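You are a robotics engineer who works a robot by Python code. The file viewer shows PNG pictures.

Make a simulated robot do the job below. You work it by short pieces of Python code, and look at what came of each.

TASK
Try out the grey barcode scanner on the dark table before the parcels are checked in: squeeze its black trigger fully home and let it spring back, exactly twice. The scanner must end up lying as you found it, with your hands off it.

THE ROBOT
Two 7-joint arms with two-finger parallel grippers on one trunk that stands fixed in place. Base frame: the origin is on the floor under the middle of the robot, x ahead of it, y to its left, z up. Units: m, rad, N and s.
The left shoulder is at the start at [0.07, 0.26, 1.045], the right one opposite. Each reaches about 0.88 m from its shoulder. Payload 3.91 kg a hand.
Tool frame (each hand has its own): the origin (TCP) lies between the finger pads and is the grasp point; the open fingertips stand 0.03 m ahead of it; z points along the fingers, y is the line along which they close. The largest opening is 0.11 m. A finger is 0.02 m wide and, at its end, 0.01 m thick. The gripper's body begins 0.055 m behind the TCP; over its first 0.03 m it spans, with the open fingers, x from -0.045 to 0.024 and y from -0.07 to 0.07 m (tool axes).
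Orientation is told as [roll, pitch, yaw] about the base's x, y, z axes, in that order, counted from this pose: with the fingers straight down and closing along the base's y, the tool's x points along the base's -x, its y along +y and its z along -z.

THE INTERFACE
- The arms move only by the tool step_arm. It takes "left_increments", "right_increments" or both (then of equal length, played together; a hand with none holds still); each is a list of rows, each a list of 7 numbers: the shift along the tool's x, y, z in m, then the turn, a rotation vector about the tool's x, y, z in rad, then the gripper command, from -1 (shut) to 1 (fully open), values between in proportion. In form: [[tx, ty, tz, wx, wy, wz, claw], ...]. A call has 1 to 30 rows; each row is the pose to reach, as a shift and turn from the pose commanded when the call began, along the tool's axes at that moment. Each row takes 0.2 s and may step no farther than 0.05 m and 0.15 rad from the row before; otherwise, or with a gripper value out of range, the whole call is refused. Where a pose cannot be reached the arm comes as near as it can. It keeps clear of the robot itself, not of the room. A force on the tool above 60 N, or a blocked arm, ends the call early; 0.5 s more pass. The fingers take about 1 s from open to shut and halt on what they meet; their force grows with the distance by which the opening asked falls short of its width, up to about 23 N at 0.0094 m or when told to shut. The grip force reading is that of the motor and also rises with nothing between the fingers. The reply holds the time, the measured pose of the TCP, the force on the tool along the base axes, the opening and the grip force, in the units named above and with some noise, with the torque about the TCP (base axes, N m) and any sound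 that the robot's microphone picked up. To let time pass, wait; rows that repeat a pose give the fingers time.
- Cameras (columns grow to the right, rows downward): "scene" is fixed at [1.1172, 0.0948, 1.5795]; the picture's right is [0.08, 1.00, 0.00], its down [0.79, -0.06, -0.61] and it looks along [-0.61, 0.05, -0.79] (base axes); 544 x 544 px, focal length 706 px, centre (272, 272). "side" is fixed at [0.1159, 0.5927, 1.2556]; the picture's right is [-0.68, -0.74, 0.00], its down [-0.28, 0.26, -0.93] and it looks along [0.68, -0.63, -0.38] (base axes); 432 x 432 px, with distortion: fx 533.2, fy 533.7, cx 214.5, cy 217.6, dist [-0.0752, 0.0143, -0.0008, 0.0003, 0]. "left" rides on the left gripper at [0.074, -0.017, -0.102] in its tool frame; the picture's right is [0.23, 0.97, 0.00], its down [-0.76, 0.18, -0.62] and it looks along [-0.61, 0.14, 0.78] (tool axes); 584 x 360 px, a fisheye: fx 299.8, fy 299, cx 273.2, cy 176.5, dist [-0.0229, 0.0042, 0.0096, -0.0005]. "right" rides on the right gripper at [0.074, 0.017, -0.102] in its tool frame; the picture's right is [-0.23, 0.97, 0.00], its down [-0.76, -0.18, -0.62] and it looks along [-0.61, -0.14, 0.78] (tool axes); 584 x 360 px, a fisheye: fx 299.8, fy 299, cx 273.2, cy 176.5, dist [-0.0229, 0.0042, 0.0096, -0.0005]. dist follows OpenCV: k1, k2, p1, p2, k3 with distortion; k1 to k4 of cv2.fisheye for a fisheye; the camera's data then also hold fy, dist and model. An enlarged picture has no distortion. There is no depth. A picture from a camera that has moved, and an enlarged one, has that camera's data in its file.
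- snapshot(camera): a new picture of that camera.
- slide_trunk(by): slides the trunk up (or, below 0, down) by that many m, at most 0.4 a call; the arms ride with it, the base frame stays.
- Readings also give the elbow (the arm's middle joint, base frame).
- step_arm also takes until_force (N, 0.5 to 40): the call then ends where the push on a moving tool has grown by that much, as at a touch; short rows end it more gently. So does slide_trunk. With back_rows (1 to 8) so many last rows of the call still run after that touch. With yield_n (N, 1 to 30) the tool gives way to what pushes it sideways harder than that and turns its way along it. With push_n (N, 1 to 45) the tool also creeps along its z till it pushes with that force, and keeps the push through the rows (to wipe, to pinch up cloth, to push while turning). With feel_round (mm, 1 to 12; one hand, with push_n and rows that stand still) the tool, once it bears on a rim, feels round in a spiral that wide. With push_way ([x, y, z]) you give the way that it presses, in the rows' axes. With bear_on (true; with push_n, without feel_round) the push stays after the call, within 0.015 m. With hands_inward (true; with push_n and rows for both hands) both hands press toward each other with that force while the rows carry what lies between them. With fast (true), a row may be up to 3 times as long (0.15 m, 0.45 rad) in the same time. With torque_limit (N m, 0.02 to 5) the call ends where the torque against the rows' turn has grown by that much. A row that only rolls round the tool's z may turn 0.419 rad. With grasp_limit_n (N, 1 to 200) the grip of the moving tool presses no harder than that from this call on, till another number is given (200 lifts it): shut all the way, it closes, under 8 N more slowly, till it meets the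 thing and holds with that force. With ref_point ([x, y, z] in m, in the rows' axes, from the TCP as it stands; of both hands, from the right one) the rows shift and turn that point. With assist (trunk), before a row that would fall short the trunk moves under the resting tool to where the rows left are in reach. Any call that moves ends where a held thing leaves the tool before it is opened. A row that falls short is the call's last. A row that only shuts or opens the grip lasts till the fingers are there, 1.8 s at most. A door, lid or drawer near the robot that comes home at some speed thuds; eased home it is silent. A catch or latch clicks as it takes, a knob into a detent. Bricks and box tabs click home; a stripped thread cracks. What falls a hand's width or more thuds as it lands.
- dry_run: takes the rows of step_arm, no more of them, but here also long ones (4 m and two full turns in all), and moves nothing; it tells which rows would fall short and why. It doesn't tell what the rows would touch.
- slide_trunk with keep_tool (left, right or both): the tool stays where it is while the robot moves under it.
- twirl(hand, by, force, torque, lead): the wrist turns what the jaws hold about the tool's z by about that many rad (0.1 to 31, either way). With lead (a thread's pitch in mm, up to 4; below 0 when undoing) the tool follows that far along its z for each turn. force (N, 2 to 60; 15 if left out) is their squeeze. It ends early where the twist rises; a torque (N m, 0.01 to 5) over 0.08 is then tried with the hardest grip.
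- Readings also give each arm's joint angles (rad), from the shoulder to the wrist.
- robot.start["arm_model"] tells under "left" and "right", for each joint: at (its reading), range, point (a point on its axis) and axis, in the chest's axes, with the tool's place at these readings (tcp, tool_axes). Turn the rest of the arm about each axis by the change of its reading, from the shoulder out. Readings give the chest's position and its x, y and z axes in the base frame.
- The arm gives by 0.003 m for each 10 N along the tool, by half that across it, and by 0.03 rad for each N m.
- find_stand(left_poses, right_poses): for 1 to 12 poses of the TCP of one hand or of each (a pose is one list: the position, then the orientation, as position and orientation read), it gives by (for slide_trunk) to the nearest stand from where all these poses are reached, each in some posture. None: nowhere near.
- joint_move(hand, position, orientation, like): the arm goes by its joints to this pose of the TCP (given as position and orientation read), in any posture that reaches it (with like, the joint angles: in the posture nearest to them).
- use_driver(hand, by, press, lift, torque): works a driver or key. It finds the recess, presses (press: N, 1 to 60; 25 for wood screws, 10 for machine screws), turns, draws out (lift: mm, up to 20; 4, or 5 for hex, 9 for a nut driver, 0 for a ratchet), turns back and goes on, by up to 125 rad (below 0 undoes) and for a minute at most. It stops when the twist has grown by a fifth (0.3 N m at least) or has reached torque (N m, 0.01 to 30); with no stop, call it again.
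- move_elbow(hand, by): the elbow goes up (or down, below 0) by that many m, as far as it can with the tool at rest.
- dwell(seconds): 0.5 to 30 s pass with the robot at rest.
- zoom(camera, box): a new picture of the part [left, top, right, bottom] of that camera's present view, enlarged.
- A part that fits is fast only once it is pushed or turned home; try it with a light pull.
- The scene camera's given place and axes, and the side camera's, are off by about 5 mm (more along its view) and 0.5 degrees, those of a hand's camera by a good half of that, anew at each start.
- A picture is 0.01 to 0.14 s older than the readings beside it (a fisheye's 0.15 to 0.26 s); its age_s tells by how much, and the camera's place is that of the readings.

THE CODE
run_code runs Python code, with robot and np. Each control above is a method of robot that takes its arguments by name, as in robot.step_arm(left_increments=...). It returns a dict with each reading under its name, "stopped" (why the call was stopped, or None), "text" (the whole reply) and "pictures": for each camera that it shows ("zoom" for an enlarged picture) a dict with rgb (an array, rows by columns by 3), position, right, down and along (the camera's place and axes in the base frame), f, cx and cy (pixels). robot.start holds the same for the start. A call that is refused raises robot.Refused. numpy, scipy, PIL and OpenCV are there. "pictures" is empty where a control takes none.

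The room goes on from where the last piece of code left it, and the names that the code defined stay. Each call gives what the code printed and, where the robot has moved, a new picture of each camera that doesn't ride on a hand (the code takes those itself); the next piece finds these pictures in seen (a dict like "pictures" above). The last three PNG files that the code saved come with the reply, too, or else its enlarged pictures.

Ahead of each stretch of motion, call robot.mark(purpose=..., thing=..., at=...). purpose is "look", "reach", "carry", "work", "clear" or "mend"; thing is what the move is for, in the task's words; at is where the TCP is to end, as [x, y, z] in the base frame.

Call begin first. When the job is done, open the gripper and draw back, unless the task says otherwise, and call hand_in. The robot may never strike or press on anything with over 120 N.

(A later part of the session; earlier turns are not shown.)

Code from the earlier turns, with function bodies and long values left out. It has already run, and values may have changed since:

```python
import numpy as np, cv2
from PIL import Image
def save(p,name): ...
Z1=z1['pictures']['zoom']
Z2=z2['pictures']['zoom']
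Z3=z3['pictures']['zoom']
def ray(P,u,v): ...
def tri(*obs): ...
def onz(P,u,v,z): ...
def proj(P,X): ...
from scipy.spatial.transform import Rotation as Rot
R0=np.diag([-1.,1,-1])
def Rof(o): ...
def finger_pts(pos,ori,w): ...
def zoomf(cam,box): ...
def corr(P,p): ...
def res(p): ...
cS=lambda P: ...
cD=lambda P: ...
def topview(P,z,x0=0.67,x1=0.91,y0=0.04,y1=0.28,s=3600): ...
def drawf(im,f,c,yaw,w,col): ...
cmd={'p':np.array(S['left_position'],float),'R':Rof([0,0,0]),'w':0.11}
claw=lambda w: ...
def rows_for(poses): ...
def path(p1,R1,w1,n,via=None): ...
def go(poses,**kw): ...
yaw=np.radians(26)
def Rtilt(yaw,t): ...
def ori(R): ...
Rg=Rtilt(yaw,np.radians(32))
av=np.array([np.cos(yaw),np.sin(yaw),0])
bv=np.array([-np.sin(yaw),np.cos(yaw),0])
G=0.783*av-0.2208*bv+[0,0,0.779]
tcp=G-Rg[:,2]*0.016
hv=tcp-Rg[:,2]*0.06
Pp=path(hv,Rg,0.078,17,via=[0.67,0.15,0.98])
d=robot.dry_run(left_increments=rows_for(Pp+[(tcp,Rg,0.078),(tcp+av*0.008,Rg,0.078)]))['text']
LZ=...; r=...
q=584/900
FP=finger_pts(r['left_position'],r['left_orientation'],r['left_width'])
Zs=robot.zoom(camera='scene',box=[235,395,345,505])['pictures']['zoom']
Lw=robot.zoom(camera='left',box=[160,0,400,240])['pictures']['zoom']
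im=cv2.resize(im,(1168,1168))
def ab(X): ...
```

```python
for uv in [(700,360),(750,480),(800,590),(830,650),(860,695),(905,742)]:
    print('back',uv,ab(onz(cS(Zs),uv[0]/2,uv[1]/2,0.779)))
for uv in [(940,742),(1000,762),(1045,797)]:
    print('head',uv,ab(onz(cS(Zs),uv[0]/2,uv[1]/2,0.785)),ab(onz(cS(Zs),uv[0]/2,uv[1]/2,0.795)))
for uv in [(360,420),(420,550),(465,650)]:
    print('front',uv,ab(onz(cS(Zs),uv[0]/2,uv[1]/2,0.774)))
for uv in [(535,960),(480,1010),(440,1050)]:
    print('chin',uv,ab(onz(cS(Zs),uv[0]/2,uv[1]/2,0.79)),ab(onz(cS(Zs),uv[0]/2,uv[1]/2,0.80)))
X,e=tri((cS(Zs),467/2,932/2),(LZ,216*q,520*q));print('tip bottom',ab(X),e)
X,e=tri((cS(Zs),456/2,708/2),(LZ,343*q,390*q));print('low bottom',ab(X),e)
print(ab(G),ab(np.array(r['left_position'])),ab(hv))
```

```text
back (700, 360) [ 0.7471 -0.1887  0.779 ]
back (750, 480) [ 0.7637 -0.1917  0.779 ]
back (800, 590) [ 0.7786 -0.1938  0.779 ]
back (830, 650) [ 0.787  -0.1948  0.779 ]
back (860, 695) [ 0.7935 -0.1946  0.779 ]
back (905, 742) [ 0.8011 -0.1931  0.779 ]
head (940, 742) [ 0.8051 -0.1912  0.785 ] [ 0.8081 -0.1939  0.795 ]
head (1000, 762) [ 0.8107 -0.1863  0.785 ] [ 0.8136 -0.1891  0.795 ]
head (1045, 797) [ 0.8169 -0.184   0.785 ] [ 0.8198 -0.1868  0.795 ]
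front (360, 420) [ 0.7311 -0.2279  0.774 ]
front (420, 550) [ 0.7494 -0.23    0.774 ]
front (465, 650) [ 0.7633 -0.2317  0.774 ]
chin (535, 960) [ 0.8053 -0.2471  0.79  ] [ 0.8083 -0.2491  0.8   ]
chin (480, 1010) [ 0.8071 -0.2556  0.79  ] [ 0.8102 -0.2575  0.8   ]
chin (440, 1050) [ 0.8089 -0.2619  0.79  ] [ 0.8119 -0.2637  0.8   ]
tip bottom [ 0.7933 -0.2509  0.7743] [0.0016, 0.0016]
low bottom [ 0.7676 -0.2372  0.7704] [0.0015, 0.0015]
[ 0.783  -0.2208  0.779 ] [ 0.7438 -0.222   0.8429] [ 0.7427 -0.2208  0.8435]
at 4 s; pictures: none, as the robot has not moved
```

```python
G=0.784*av-0.2208*bv+[0,0,0.781];tcp=G-Rg[:,2]*0.016
robot.mark(purpose='reach',thing='black trigger of the scanner',at=[float(x) for x in tcp])
r=go(path(tcp,Rg,0.068,8),until_force=6)
def look(tag):
    a=robot.zoom(camera='scene',box=[255,420,355,520])['pictures']['zoom']
    b=robot.zoom(camera='left',box=[170,60,390,280])['pictures']['zoom']
    g=lambda P:cv2.resize(np.clip((P['rgb']/255.)**0.6*255,0,255).astype(np.uint8),(800,800),interpolation=cv2.INTER_CUBIC)
    Image.fromarray(np.hstack([g(a),g(b)])).save(tag+'.png');return a,b
V0=look('v0')
```

```text
time: 7.0
left_position: [0.7937, 0.1393, 0.7958]
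left_orientation: [0.0, -0.556, 0.449]
left_ft_force: [-0.1, -0.1, -0.1]
left_ft_torque: [0.02, -0.02, 0.02]
left_width: 0.0679
left_gripper_force: 0.1
left_joint angles: [1.592, -0.269, -2.576, 0.295, -0.963, 0.419, 2.92]
left_elbow: [0.4312, 0.1436, 1.0279]
right_position: [0.5893, -0.1156, 0.9529]
right_orientation: [0.001, 0.001, 0.0]
right_ft_force: [0.4, 0.2, 1.0]
right_ft_torque: [0.01, 0.0, 0.0]
right_width: 0.1099
right_gripper_force: 0.0
right_joint angles: [2.061, 0.133, -1.923, 1.269, -1.457, 0.546, 2.651]
right_elbow: [0.4084, -0.2818, 1.2157]
left joints allow a turn about the tool's z of: [0.0, 0.0]
trunk travel left (down, up): [-0.555, 0.385]
chest position: [-0.0009, -0.0002, 1.0461]
chest axes: [[1.0, 0.0, -0.0002], [0.0, 1.0, 0.0001], [0.0002, -0.0001, 1.0]]
at 7 s; pictures: scene, side, v0.png
```

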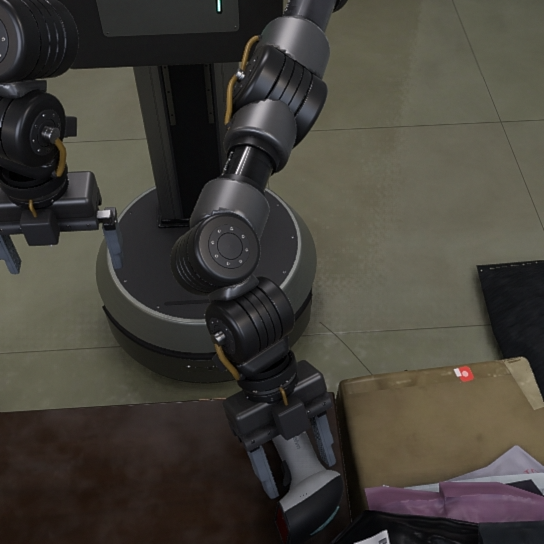

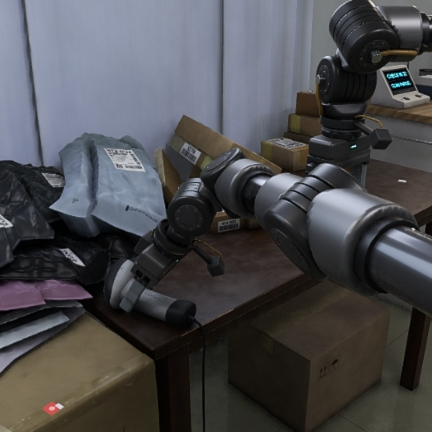

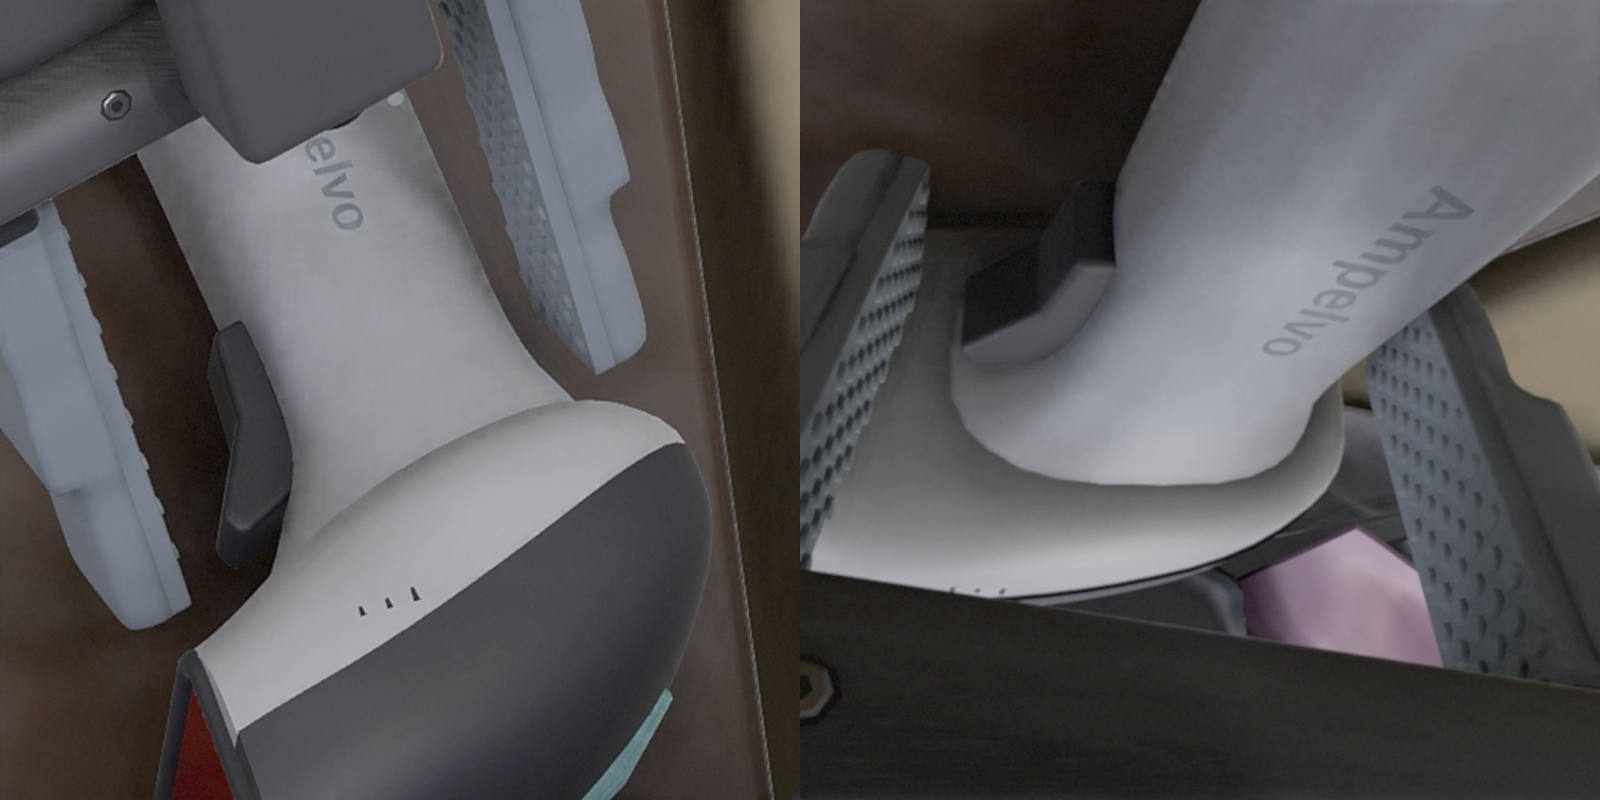

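```python
Vs=cS(V0[0]);s8=544/800
for n,uv,z in [('corner',(190,605),0.7756),('tip bot',(217,550),0.7743),('tip top',(226,520),0.7862),('end bot',(236,569),0.7745),('end top',(245,535),0.7862),('root top',(290,497),0.7862),('neck1',(293,470),0.783),('neck2',(284,525),0.783),('neck3',(272,575),0.783),('neck3',(272,575),0.79),('back corner',(597,375),0.7756),('back',(520,340),0.779),('back',(572,400),0.779)]:
    print(n,ab(onz(Vs,uv[0]*s8,uv[1]*s8,z)))
a=robot.zoom(camera='scene',box=[272,458,312,498])['pictures']['zoom']
b=robot.zoom(camera='left',box=[190,100,290,200])['pictures']['zoom']
g=lambda P:cv2.resize(np.clip((P['rgb']/255.)**0.5*255,0,255).astype(np.uint8),(800,800),interpolation=cv2.INTER_CUBIC)
Image.fromarray(np.hstack([g(a),g(b)])).save('c0.png');C0=(a,b)
```

```text
corner [ 0.7985 -0.2567  0.7756]
tip bot [ 0.793  -0.249   0.7743]
tip top [ 0.7936 -0.248   0.7862]
end bot [ 0.7968 -0.248   0.7745]
end top [ 0.7969 -0.2467  0.7862]
root top [ 0.7953 -0.2382  0.7862]
neck1 [ 0.791 -0.235  0.783]
neck2 [ 0.7974 -0.2404  0.783 ]
neck3 [ 0.8028 -0.2457  0.783 ]
neck3 [ 0.805  -0.2471  0.79  ]
back corner [ 0.7986 -0.1869  0.7756]
back [ 0.7894 -0.1948  0.779 ]
back [ 0.8011 -0.1931  0.779 ]
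at 7 s; pictures: c0.png
```

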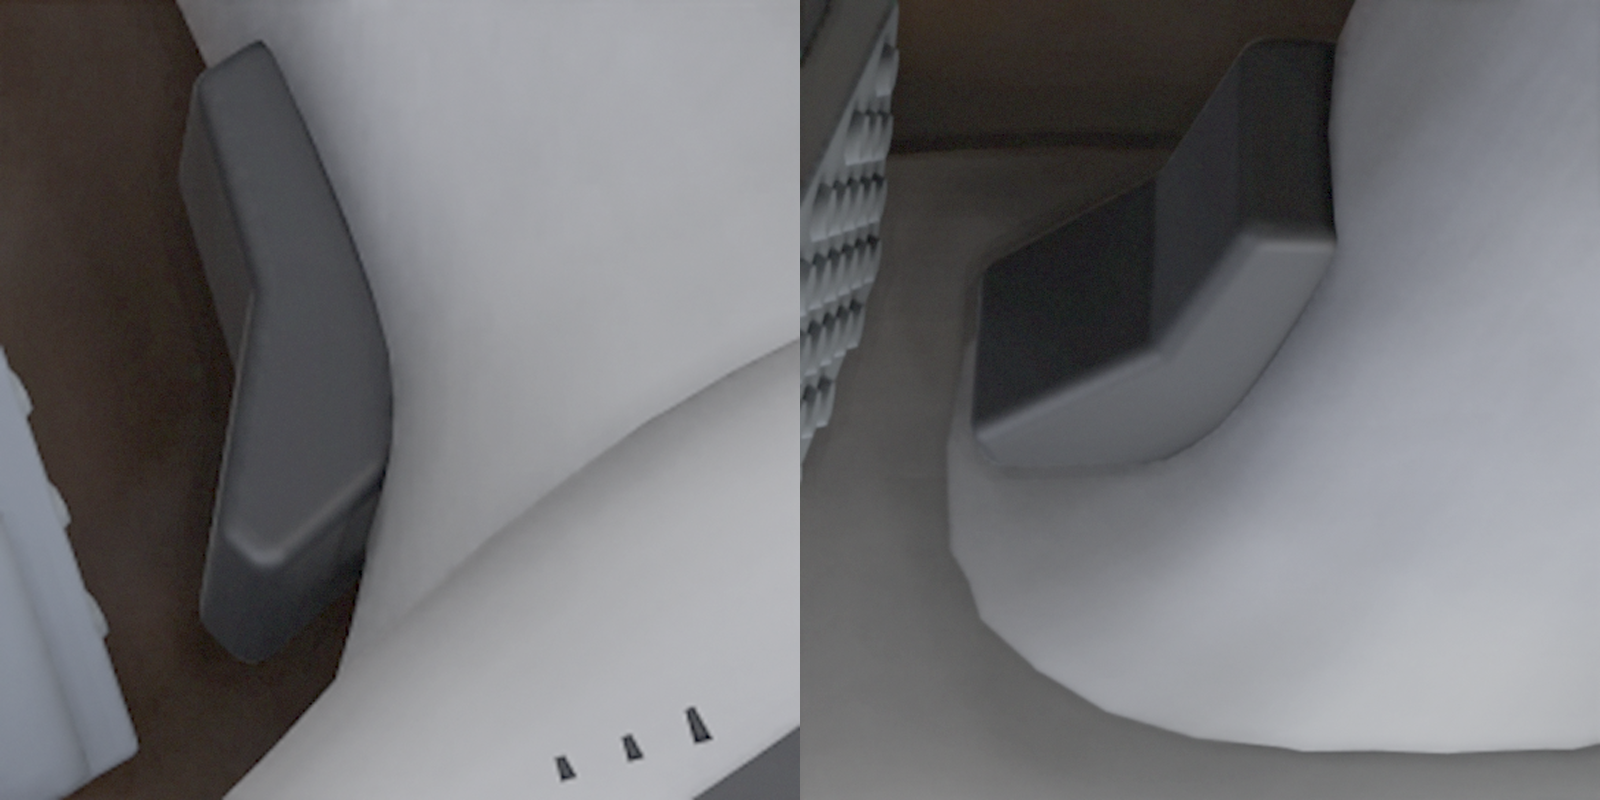

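```python
tcp2=tcp-av*0.0015+bv*0.0007
robot.mark(purpose='work',thing='black trigger of the scanner, first squeeze',at=[float(x) for x in tcp2])
r=go([(tcp2,Rg,0.062),(tcp2,Rg,0.056),(tcp2,Rg,0.050),(tcp2,Rg,0.044)])
V1=look('v1')
def close_look(tag):
    a=robot.zoom(camera='scene',box=[272,458,312,498])['pictures']['zoom']
    b=robot.zoom(camera='left',box=[200,100,300,200])['pictures']['zoom']
    Image.fromarray(np.hstack([g(a),g(b)])).save(tag+'.png');return a,b
C1=close_look('c1')
```

```text
time: 8.4
left_position: [0.7932, 0.1404, 0.7968]
left_orientation: [-0.002, -0.558, 0.45]
left_ft_force: [-0.7, -0.1, 1.0]
left_mean force: [0.19, -0.26, 0.25]
left_ft_torque: [-0.07, 0.01, -0.03]
left_width: 0.051
left_gripper_force: 17.0
left_joint angles: [1.595, -0.265, -2.555, 0.298, -0.97, 0.403, 2.908]
left_elbow: [0.431, 0.1463, 1.0322]
right_position: [0.5892, -0.1155, 0.953]
right_orientation: [0.001, 0.001, 0.0]
right_ft_force: [-0.9, 0.4, -0.6]
right_mean force: [0.2, 0.09, -0.22]
right_ft_torque: [0.04, -0.01, -0.04]
right_width: 0.1099
right_gripper_force: 0.1
right_joint angles: [2.061, 0.133, -1.923, 1.269, -1.457, 0.546, 2.651]
right_elbow: [0.4084, -0.2818, 1.2157]
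left joints allow a turn about the tool's z of: [5.934, -0.175]
trunk travel left (down, up): [-0.555, 0.385]
chest position: [-0.001, -0.0001, 1.0461]
chest axes: [[1.0, 0.0, -0.0001], [0.0, 1.0, 0.0], [0.0001, 0.0, 1.0]]
heard: click
at 8 s; pictures: scene, side, v1.png, c1.png
```

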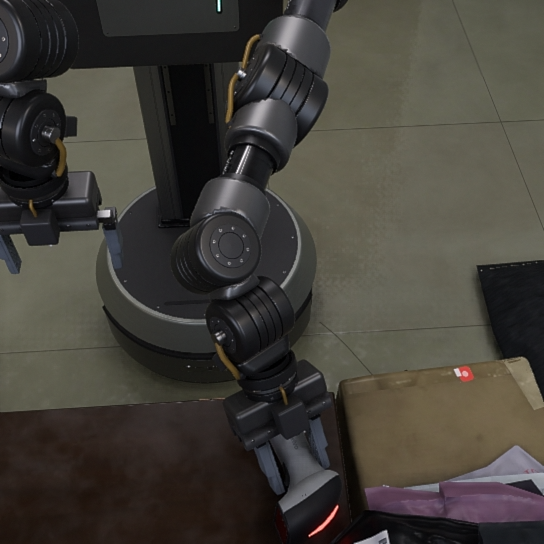

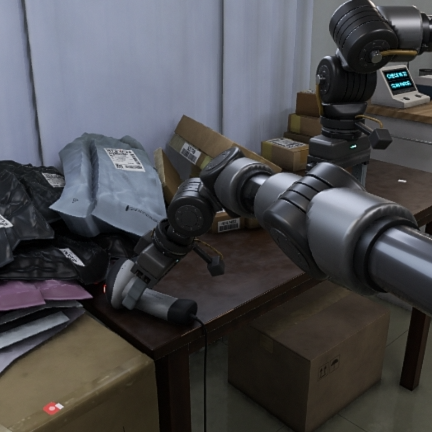

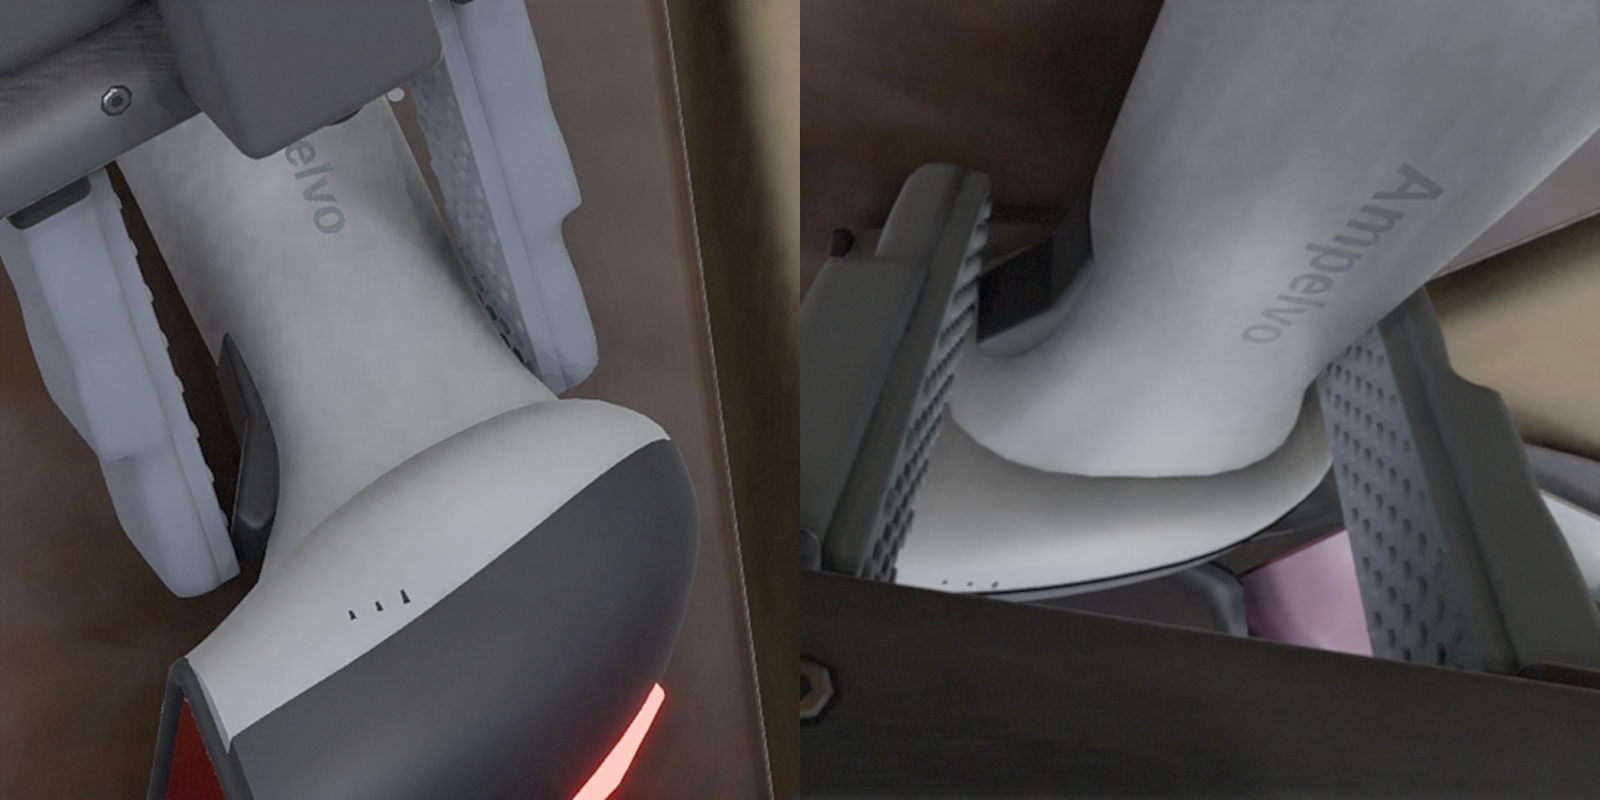

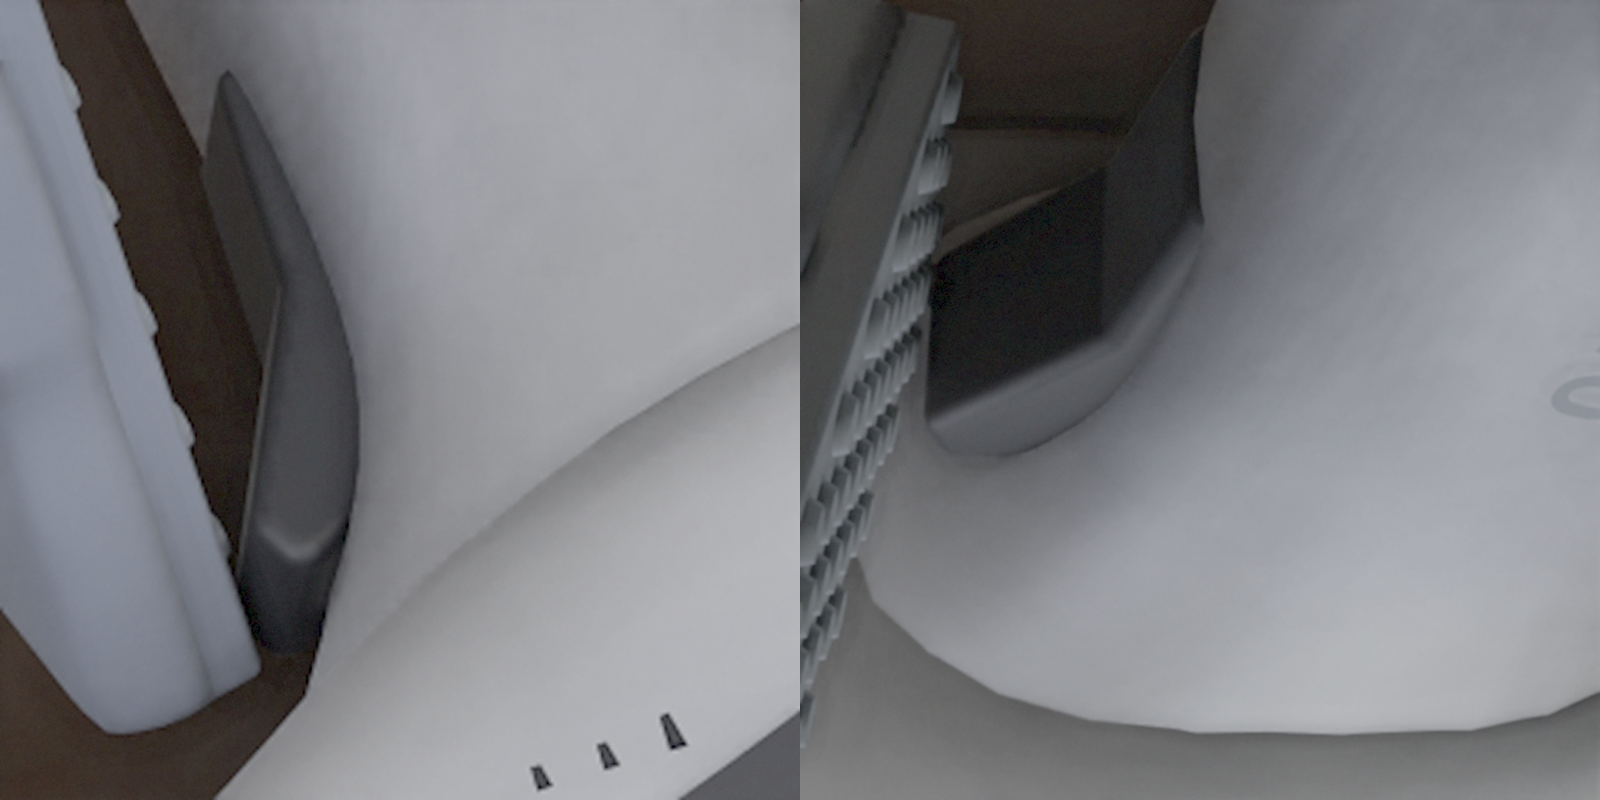

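```python
r=go([(tcp2,Rg,0.038)])
C2=close_look('c2')
```

```text
time: 9.0
left_position: [0.7935, 0.1399, 0.7969]
left_orientation: [-0.005, -0.557, 0.459]
left_ft_force: [-0.3, -1.0, 0.2]
left_mean force: [-0.13, 0.01, 0.65]
left_ft_torque: [-0.03, 0.0, -0.05]
left_width: 0.0503
left_gripper_force: 21.1
left_joint angles: [1.592, -0.271, -2.576, 0.291, -0.963, 0.421, 2.925]
left_elbow: [0.4317, 0.1417, 1.0301]
right_position: [0.5892, -0.1156, 0.953]
right_orientation: [0.001, 0.001, 0.0]
right_ft_force: [-0.1, 0.2, -0.1]
right_mean force: [-0.29, 0.35, -0.44]
right_ft_torque: [0.02, -0.05, -0.03]
right_width: 0.1099
right_gripper_force: 0.1
right_joint angles: [2.061, 0.133, -1.923, 1.269, -1.457, 0.546, 2.651]
right_elbow: [0.4084, -0.2818, 1.2157]
left joints allow a turn about the tool's z of: [5.934, -0.175]
trunk travel left (down, up): [-0.555, 0.385]
chest position: [-0.001, -0.0002, 1.0461]
chest axes: [[1.0, 0.0, -0.0001], [0.0, 1.0, 0.0001], [0.0001, -0.0001, 1.0]]
at 9 s; pictures: scene, side, c2.png
```

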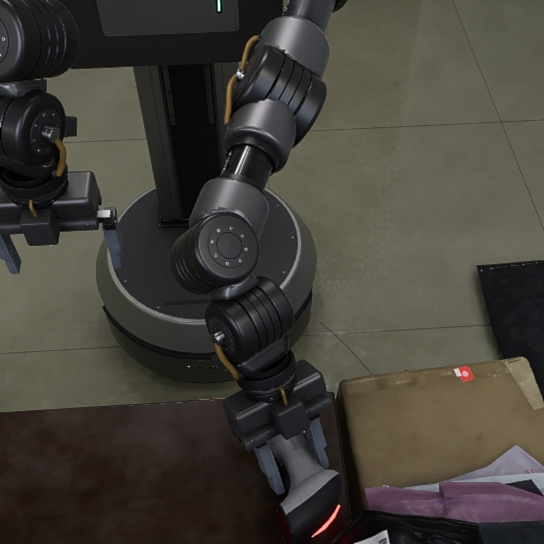

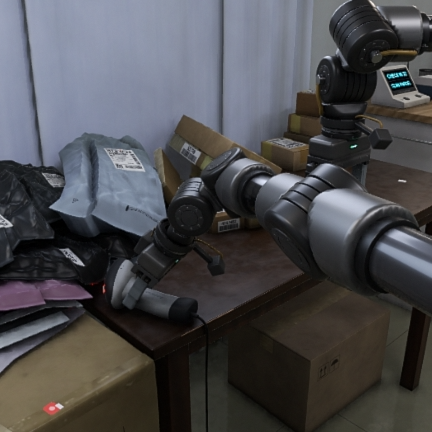

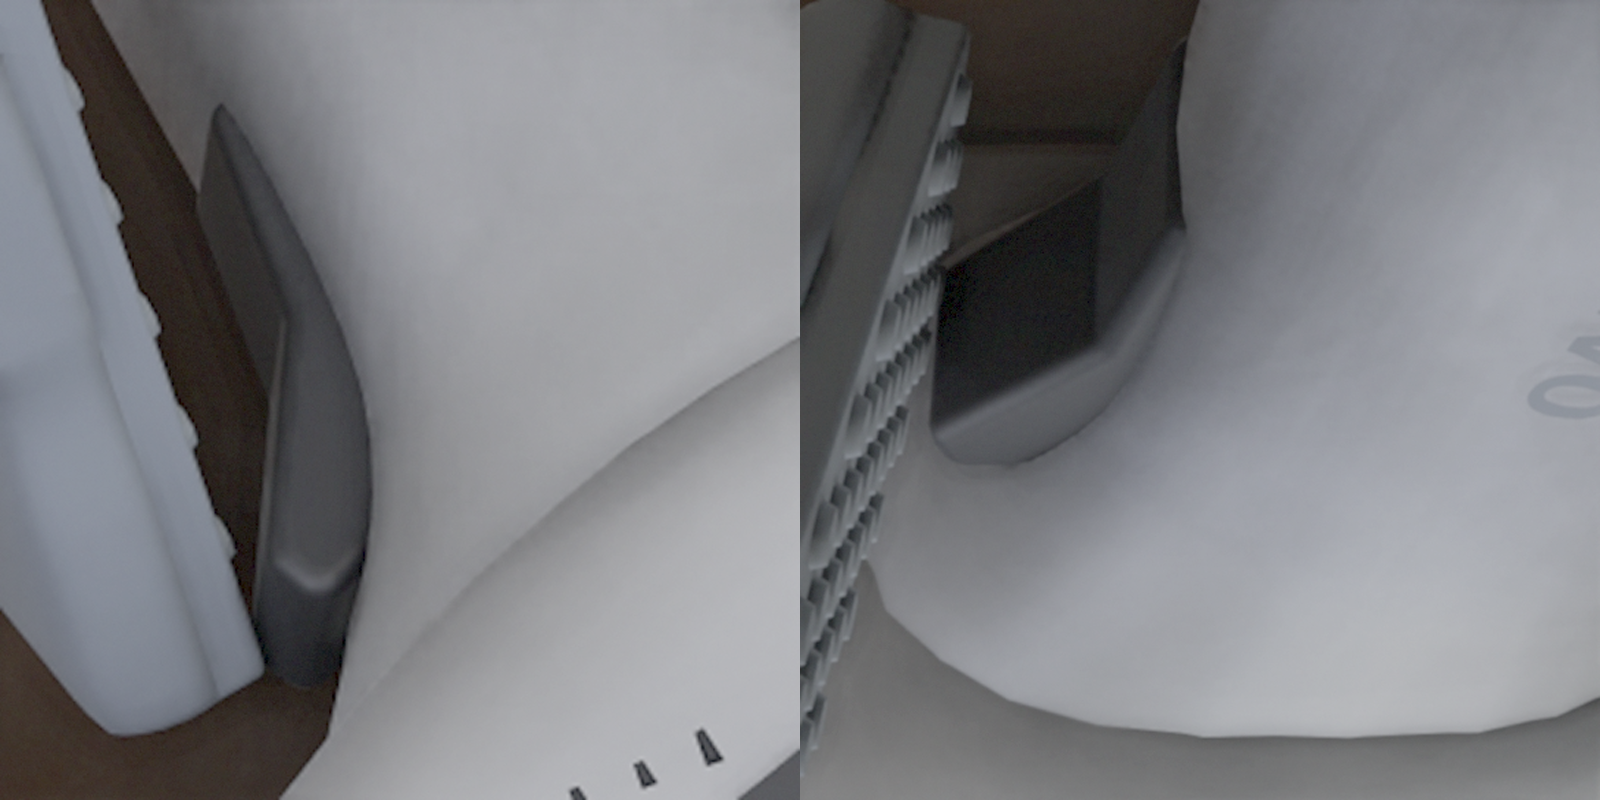

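```python
robot.mark(purpose='work',thing='black trigger of the scanner, let it spring back',at=[float(x) for x in tcp2])
r=go([(tcp2,Rg,0.054),(tcp2,Rg,0.065)])
V2=look('v2');C3=close_look('c3')
```

```text
time: 10.2
left_position: [0.7937, 0.1399, 0.7967]
left_orientation: [-0.005, -0.557, 0.459]
left_ft_force: [-0.2, 0.5, 0.1]
left_mean force: [0.24, -0.19, 0.18]
left_ft_torque: [0.02, -0.01, 0.01]
left_width: 0.0649
left_gripper_force: 0.1
left_joint angles: [1.592, -0.271, -2.58, 0.29, -0.962, 0.422, 2.925]
left_elbow: [0.4296, 0.143, 1.0252]
right_position: [0.5893, -0.1156, 0.9529]
right_orientation: [0.001, 0.001, 0.0]
right_ft_force: [0.4, -0.2, 0.3]
right_mean force: [0.15, 0.02, 0.01]
right_ft_torque: [-0.01, 0.0, 0.01]
right_width: 0.1099
right_gripper_force: 0.0
right_joint angles: [2.061, 0.133, -1.923, 1.269, -1.457, 0.546, 2.651]
right_elbow: [0.4084, -0.2818, 1.2157]
left joints allow a turn about the tool's z of: [5.934, -0.175]
trunk travel left (down, up): [-0.555, 0.385]
chest position: [-0.0009, -0.0002, 1.0461]
chest axes: [[1.0, 0.0, -0.0002], [0.0, 1.0, 0.0001], [0.0002, -0.0001, 1.0]]
at 10 s; pictures: scene, side, v2.png, c3.png
```

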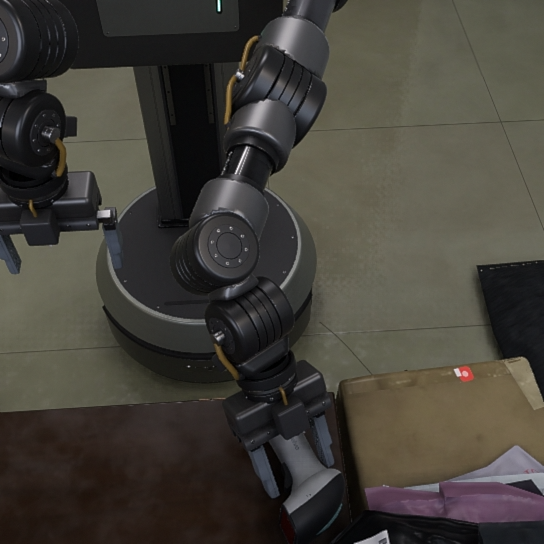

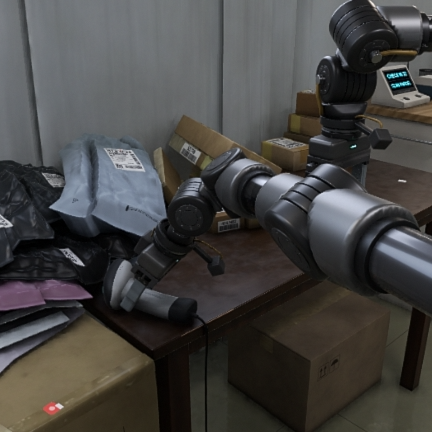

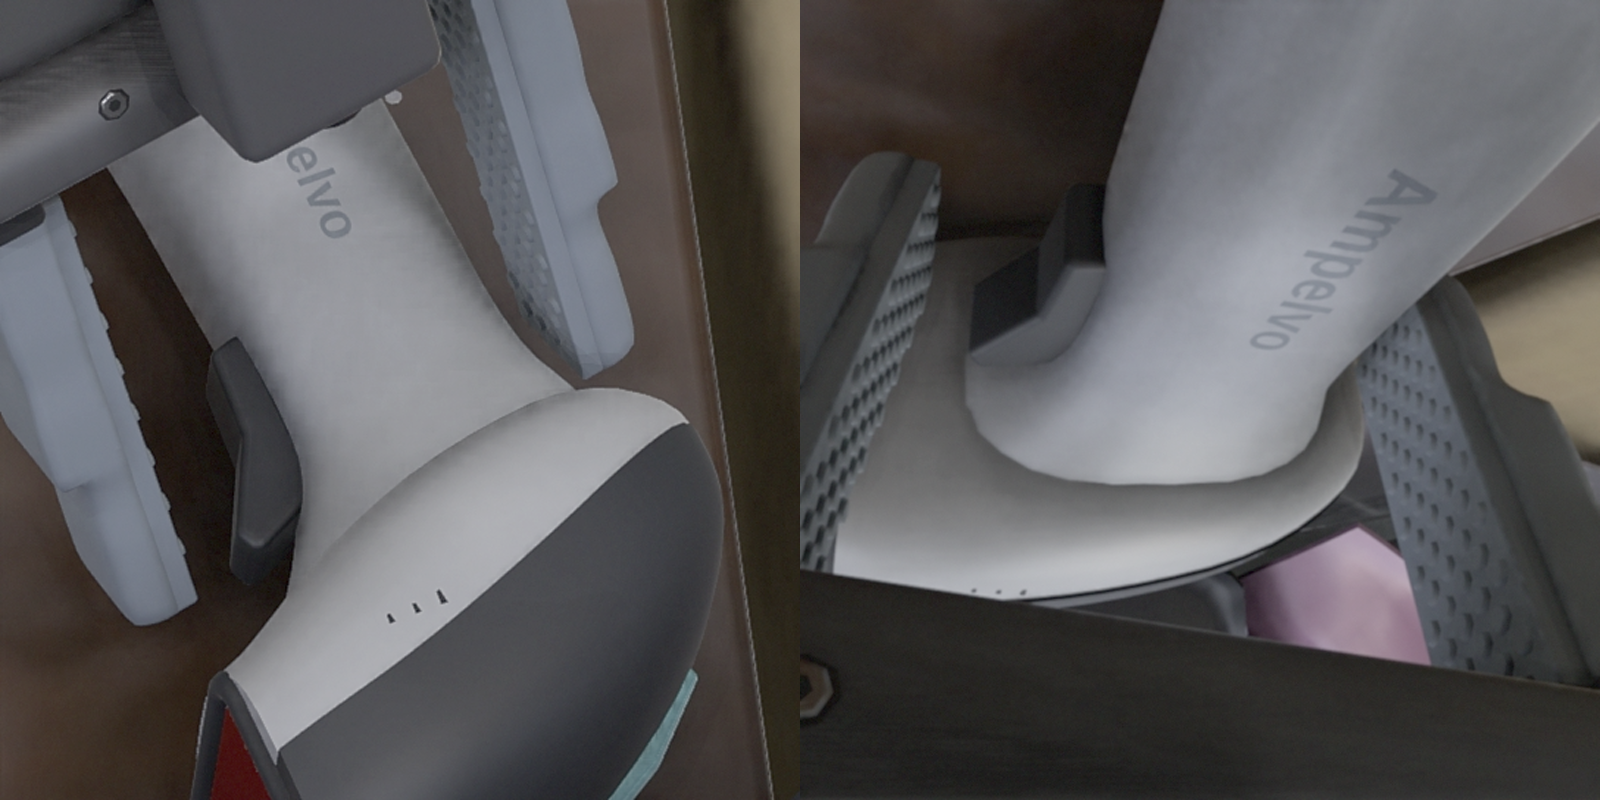

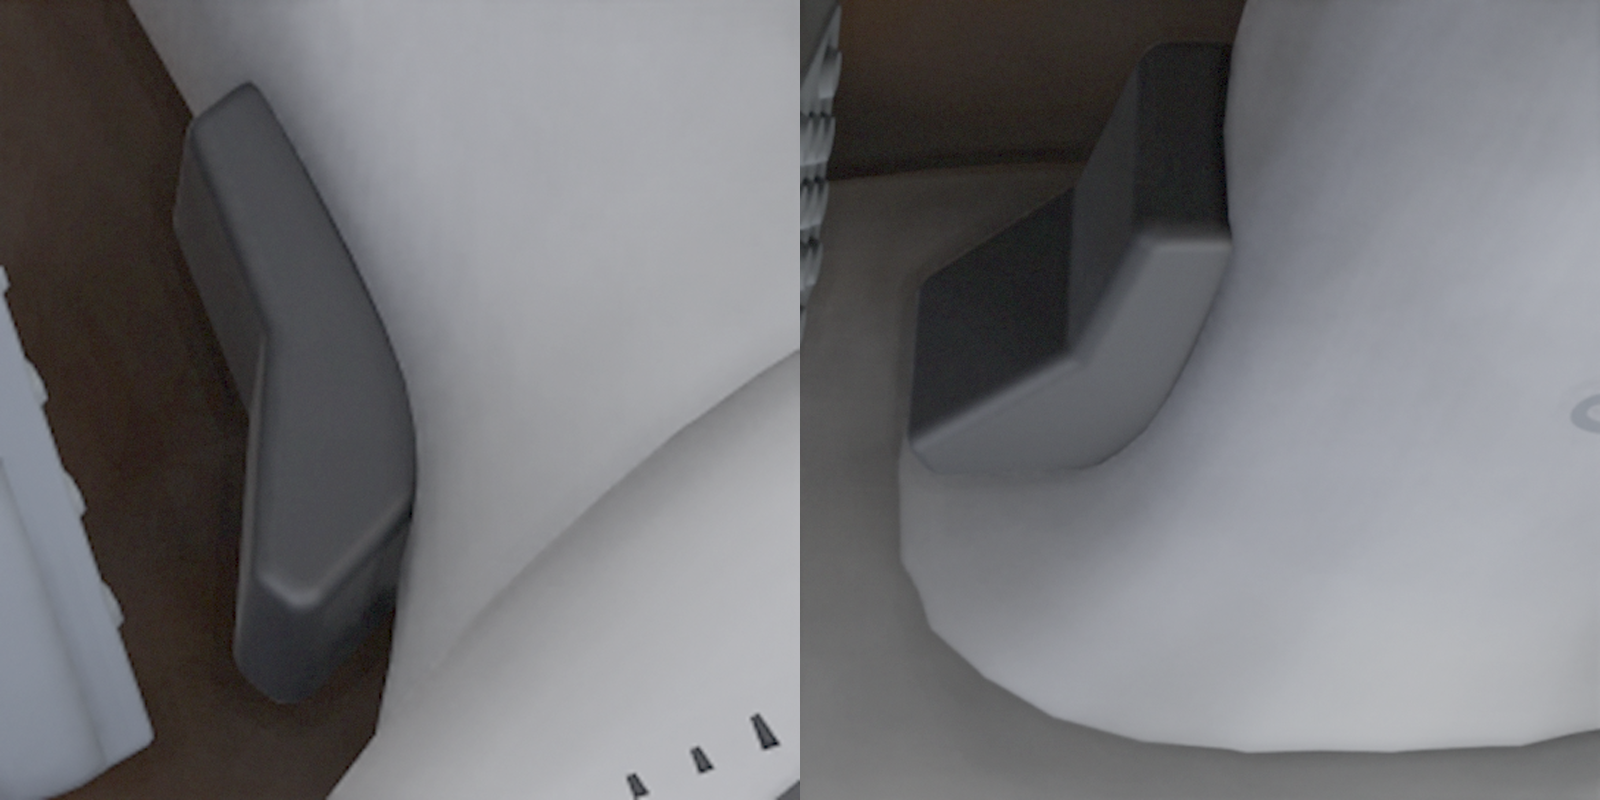

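```python
def marks(V,pts): return np.array([onz(cS(V[0]),u*s8,v*s8,z)[:2] for u,v,z in pts])
M0=marks(V0,[(348,215,.790),(362,611,.8146),(415,594,.8138),(683,442,.79),(242,321,.7815),(236,742,.805)])
M2=marks(V2,[(337,225,.790),(390,618,.8146),(441,597,.8138),(688,423,.79),(236,337,.7815),(277,764,.805)])
def rigid(Ma,Mb):
    ca,cb=Ma.mean(0),Mb.mean(0);H=(Ma-ca).T@(Mb-cb);th=np.arctan2(H[0,1]-H[1,0],H[0,0]+H[1,1])
    R=np.array([[np.cos(th),-np.sin(th)],[np.sin(th),np.cos(th)]]);return th,R,cb-R@ca
th,R2,t2=rigid(M0,M2);print(np.degrees(th),(M0@R2.T+t2-M2).round(4),'shift at grip',R2@G[:2]+t2-G[:2])
for n,uv,z in [('corner',(196,602),0.7765),('tip bot',(230,567),0.7743),('back corner',(585,378),0.7765),('back',(515,335),0.779),('back',(575,388),0.779)]:
    print(n,ab(onz(cS(V2[0]),uv[0]*s8,uv[1]*s8,z)))
tcp3=tcp2+av*0.001+bv*0.0005
Rz=Rot.from_euler('z',-th).as_matrix();tcp4=tcp3.copy();tcp4[:2]=R2.T@(tcp3[:2]-t2);Rb=Rz@Rg
print(tcp3,tcp4)
print(robot.dry_run(left_increments=rows_for([(tcp3,Rg,0.065),(tcp4,Rb,0.065),(tcp4-Rb[:,2]*0.05,Rb,0.07)]))['text'])
```

```text
4.941460453597408 [[-0.0001 -0.0003]
 [ 0.0001  0.0001]
 [ 0.0002  0.0001]
 [ 0.      0.    ]
 [ 0.0002  0.0002]
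 [-0.0004 -0.0001]] shift at grip [1.28607605e-03 3.65959383e-06]
corner [ 0.7987 -0.2559  0.7765]
tip bot [ 0.7961 -0.2486  0.7743]
back corner [ 0.7984 -0.1889  0.7765]
back [ 0.7884 -0.195   0.779 ]
back [ 0.7998 -0.1917  0.779 ]
[0.79285083 0.1423718  0.79456877] [0.79135503 0.14323    0.79456877]
every row is in reach
at 10 s; pictures: scene, side
```

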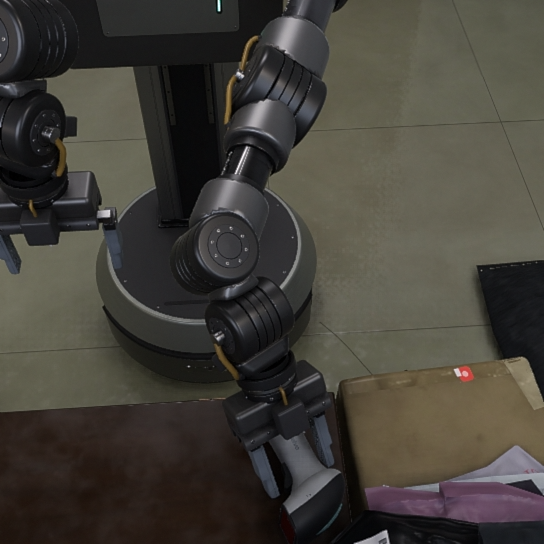

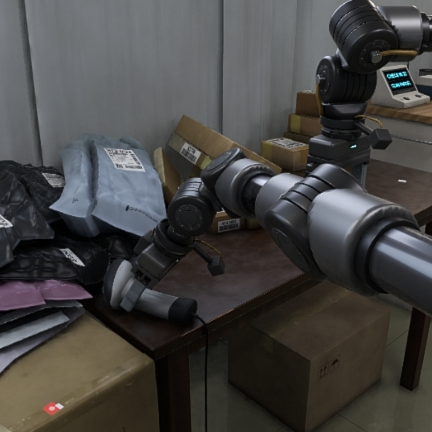

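```python
robot.mark(purpose='work',thing='black trigger of the scanner, second squeeze',at=[float(x) for x in tcp4])
Pq=[(tcp3,Rg,0.058),(tcp3,Rg,0.050),(tcp3,Rg,0.043)]
for s in (0.25,0.7,1.0):
    Pq.append((tcp3+(tcp4-tcp3)*s,Rot.from_euler('z',-th*s).as_matrix()@Rg,0.043))
r=go(Pq)
V3=look('v3');C4=close_look('c4')
```

```text
time: 12.8
left_position: [0.7916, 0.1415, 0.7968]
left_orientation: [-0.001, -0.558, 0.371]
left_ft_force: [0.7, -0.4, 1.4]
left_ft_torque: [0.0, 0.01, -0.01]
left_width: 0.0501
left_gripper_force: 17.8
left_joint angles: [1.6, -0.183, -2.143, 0.339, -1.068, 0.082, 2.611]
left_elbow: [0.4413, 0.1656, 1.042]
right_position: [0.5896, -0.1155, 0.9528]
right_orientation: [0.001, 0.001, 0.0]
right_ft_force: [0.5, -0.1, -0.5]
right_ft_torque: [0.01, -0.03, -0.01]
right_width: 0.1099
right_gripper_force: 0.0
right_joint angles: [2.063, 0.133, -1.923, 1.267, -1.459, 0.548, 2.649]
right_elbow: [0.4096, -0.2808, 1.217]
left joints allow a turn about the tool's z of: [5.934, -0.873]
trunk travel left (down, up): [-0.555, 0.385]
chest position: [0.0012, -0.0, 1.0457]
chest axes: [[1.0, 0.0, -0.0005], [0.0, 1.0, -0.0001], [0.0005, 0.0001, 1.0]]
heard: click
at 13 s; pictures: scene, side, v3.png, c4.png
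```

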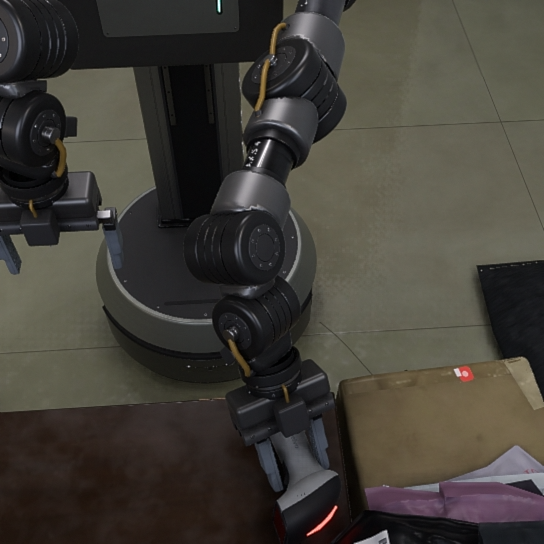

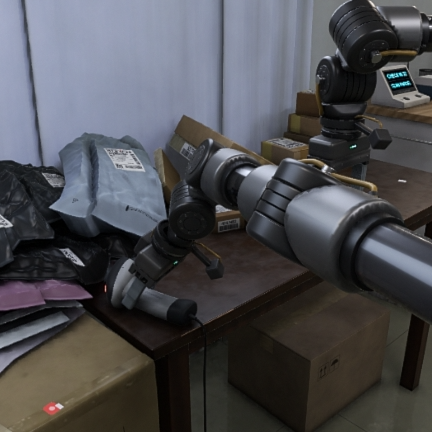

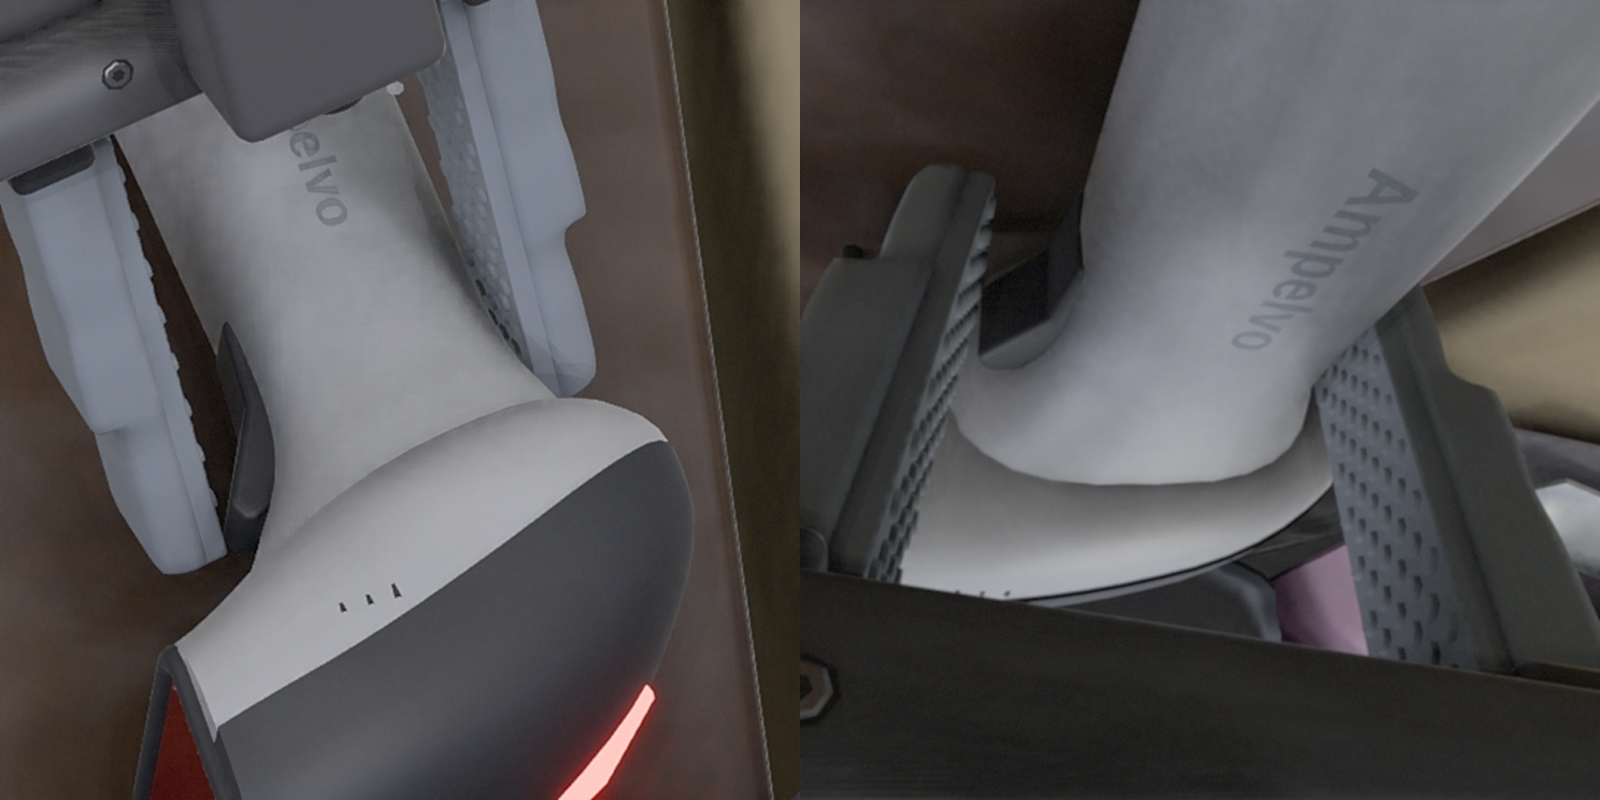

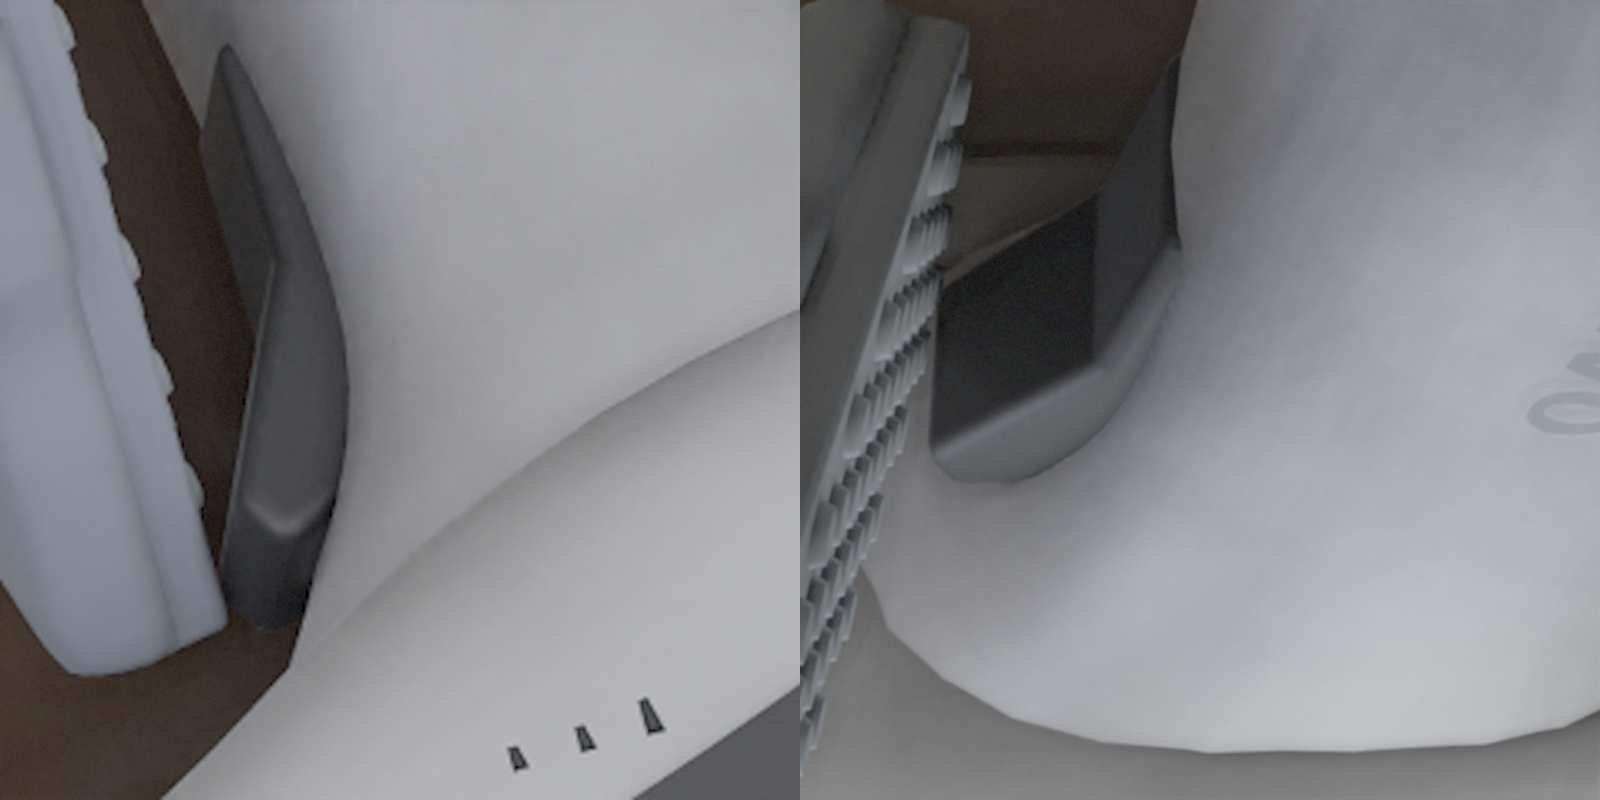

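```python
end=tcp4-Rb[:,2]*0.15+np.array([-0.02,0.01,0.02])
robot.mark(purpose='clear',thing='grey barcode scanner',at=[float(x) for x in end])
cmd_w=cmd['w'];cmd['w']=0.072
Pout=path(end,Rb,0.11,10,via=tcp4-Rb[:,2]*0.08);cmd['w']=cmd_w
Pq=[(tcp4,Rb,0.055),(tcp4,Rb,0.072)]+Pout
d=robot.dry_run(left_increments=rows_for(Pq))['text'];print(d)
if 'every row' in d:
    r=go(Pq)
    Ze=robot.zoom(camera='scene',box=[220,374,390,544])['pictures']['zoom']
    Zf=robot.zoom(camera='side',box=[85,230,215,360])['pictures']['zoom']
    Image.fromarray(np.hstack([Z1['rgb'],Ze['rgb'],(Z1['rgb']//2+Ze['rgb']//2)])).save('e1.png')
    Image.fromarray(np.hstack([Z2['rgb'],Zf['rgb'],(Z2['rgb']//2+Zf['rgb']//2)])).save('e2.png')
```

```text
every row is in reach
time: 16.9
left_position: [0.6974, 0.123, 0.9429]
left_orientation: [-0.001, -0.564, 0.363]
left_ft_force: [0.1, 0.0, -0.3]
left_ft_torque: [-0.02, 0.02, 0.0]
left_width: 0.11
left_gripper_force: 0.1
left_joint angles: [1.913, 0.086, -1.766, 1.15, -1.47, -0.178, 2.976]
left_elbow: [0.4282, 0.2596, 1.1657]
right_position: [0.5895, -0.1155, 0.9529]
right_orientation: [0.001, 0.001, 0.0]
right_ft_force: [-0.6, -0.8, -0.9]
right_ft_torque: [0.02, -0.02, -0.02]
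right_width: 0.1099
right_gripper_force: 0.0
right_joint angles: [2.068, 0.129, -1.927, 1.264, -1.459, 0.553, 2.648]
right_elbow: [0.4041, -0.2805, 1.2146]
left joints allow a turn about the tool's z of: [6.283, 0.0]
trunk travel left (down, up): [-0.555, 0.385]
chest position: [-0.0002, 0.0006, 1.0434]
chest axes: [[1.0, 0.0, -0.0004], [0.0, 1.0, -0.0001], [0.0004, 0.0001, 1.0]]
at 17 s; pictures: scene, side, e1.png, e2.png
```

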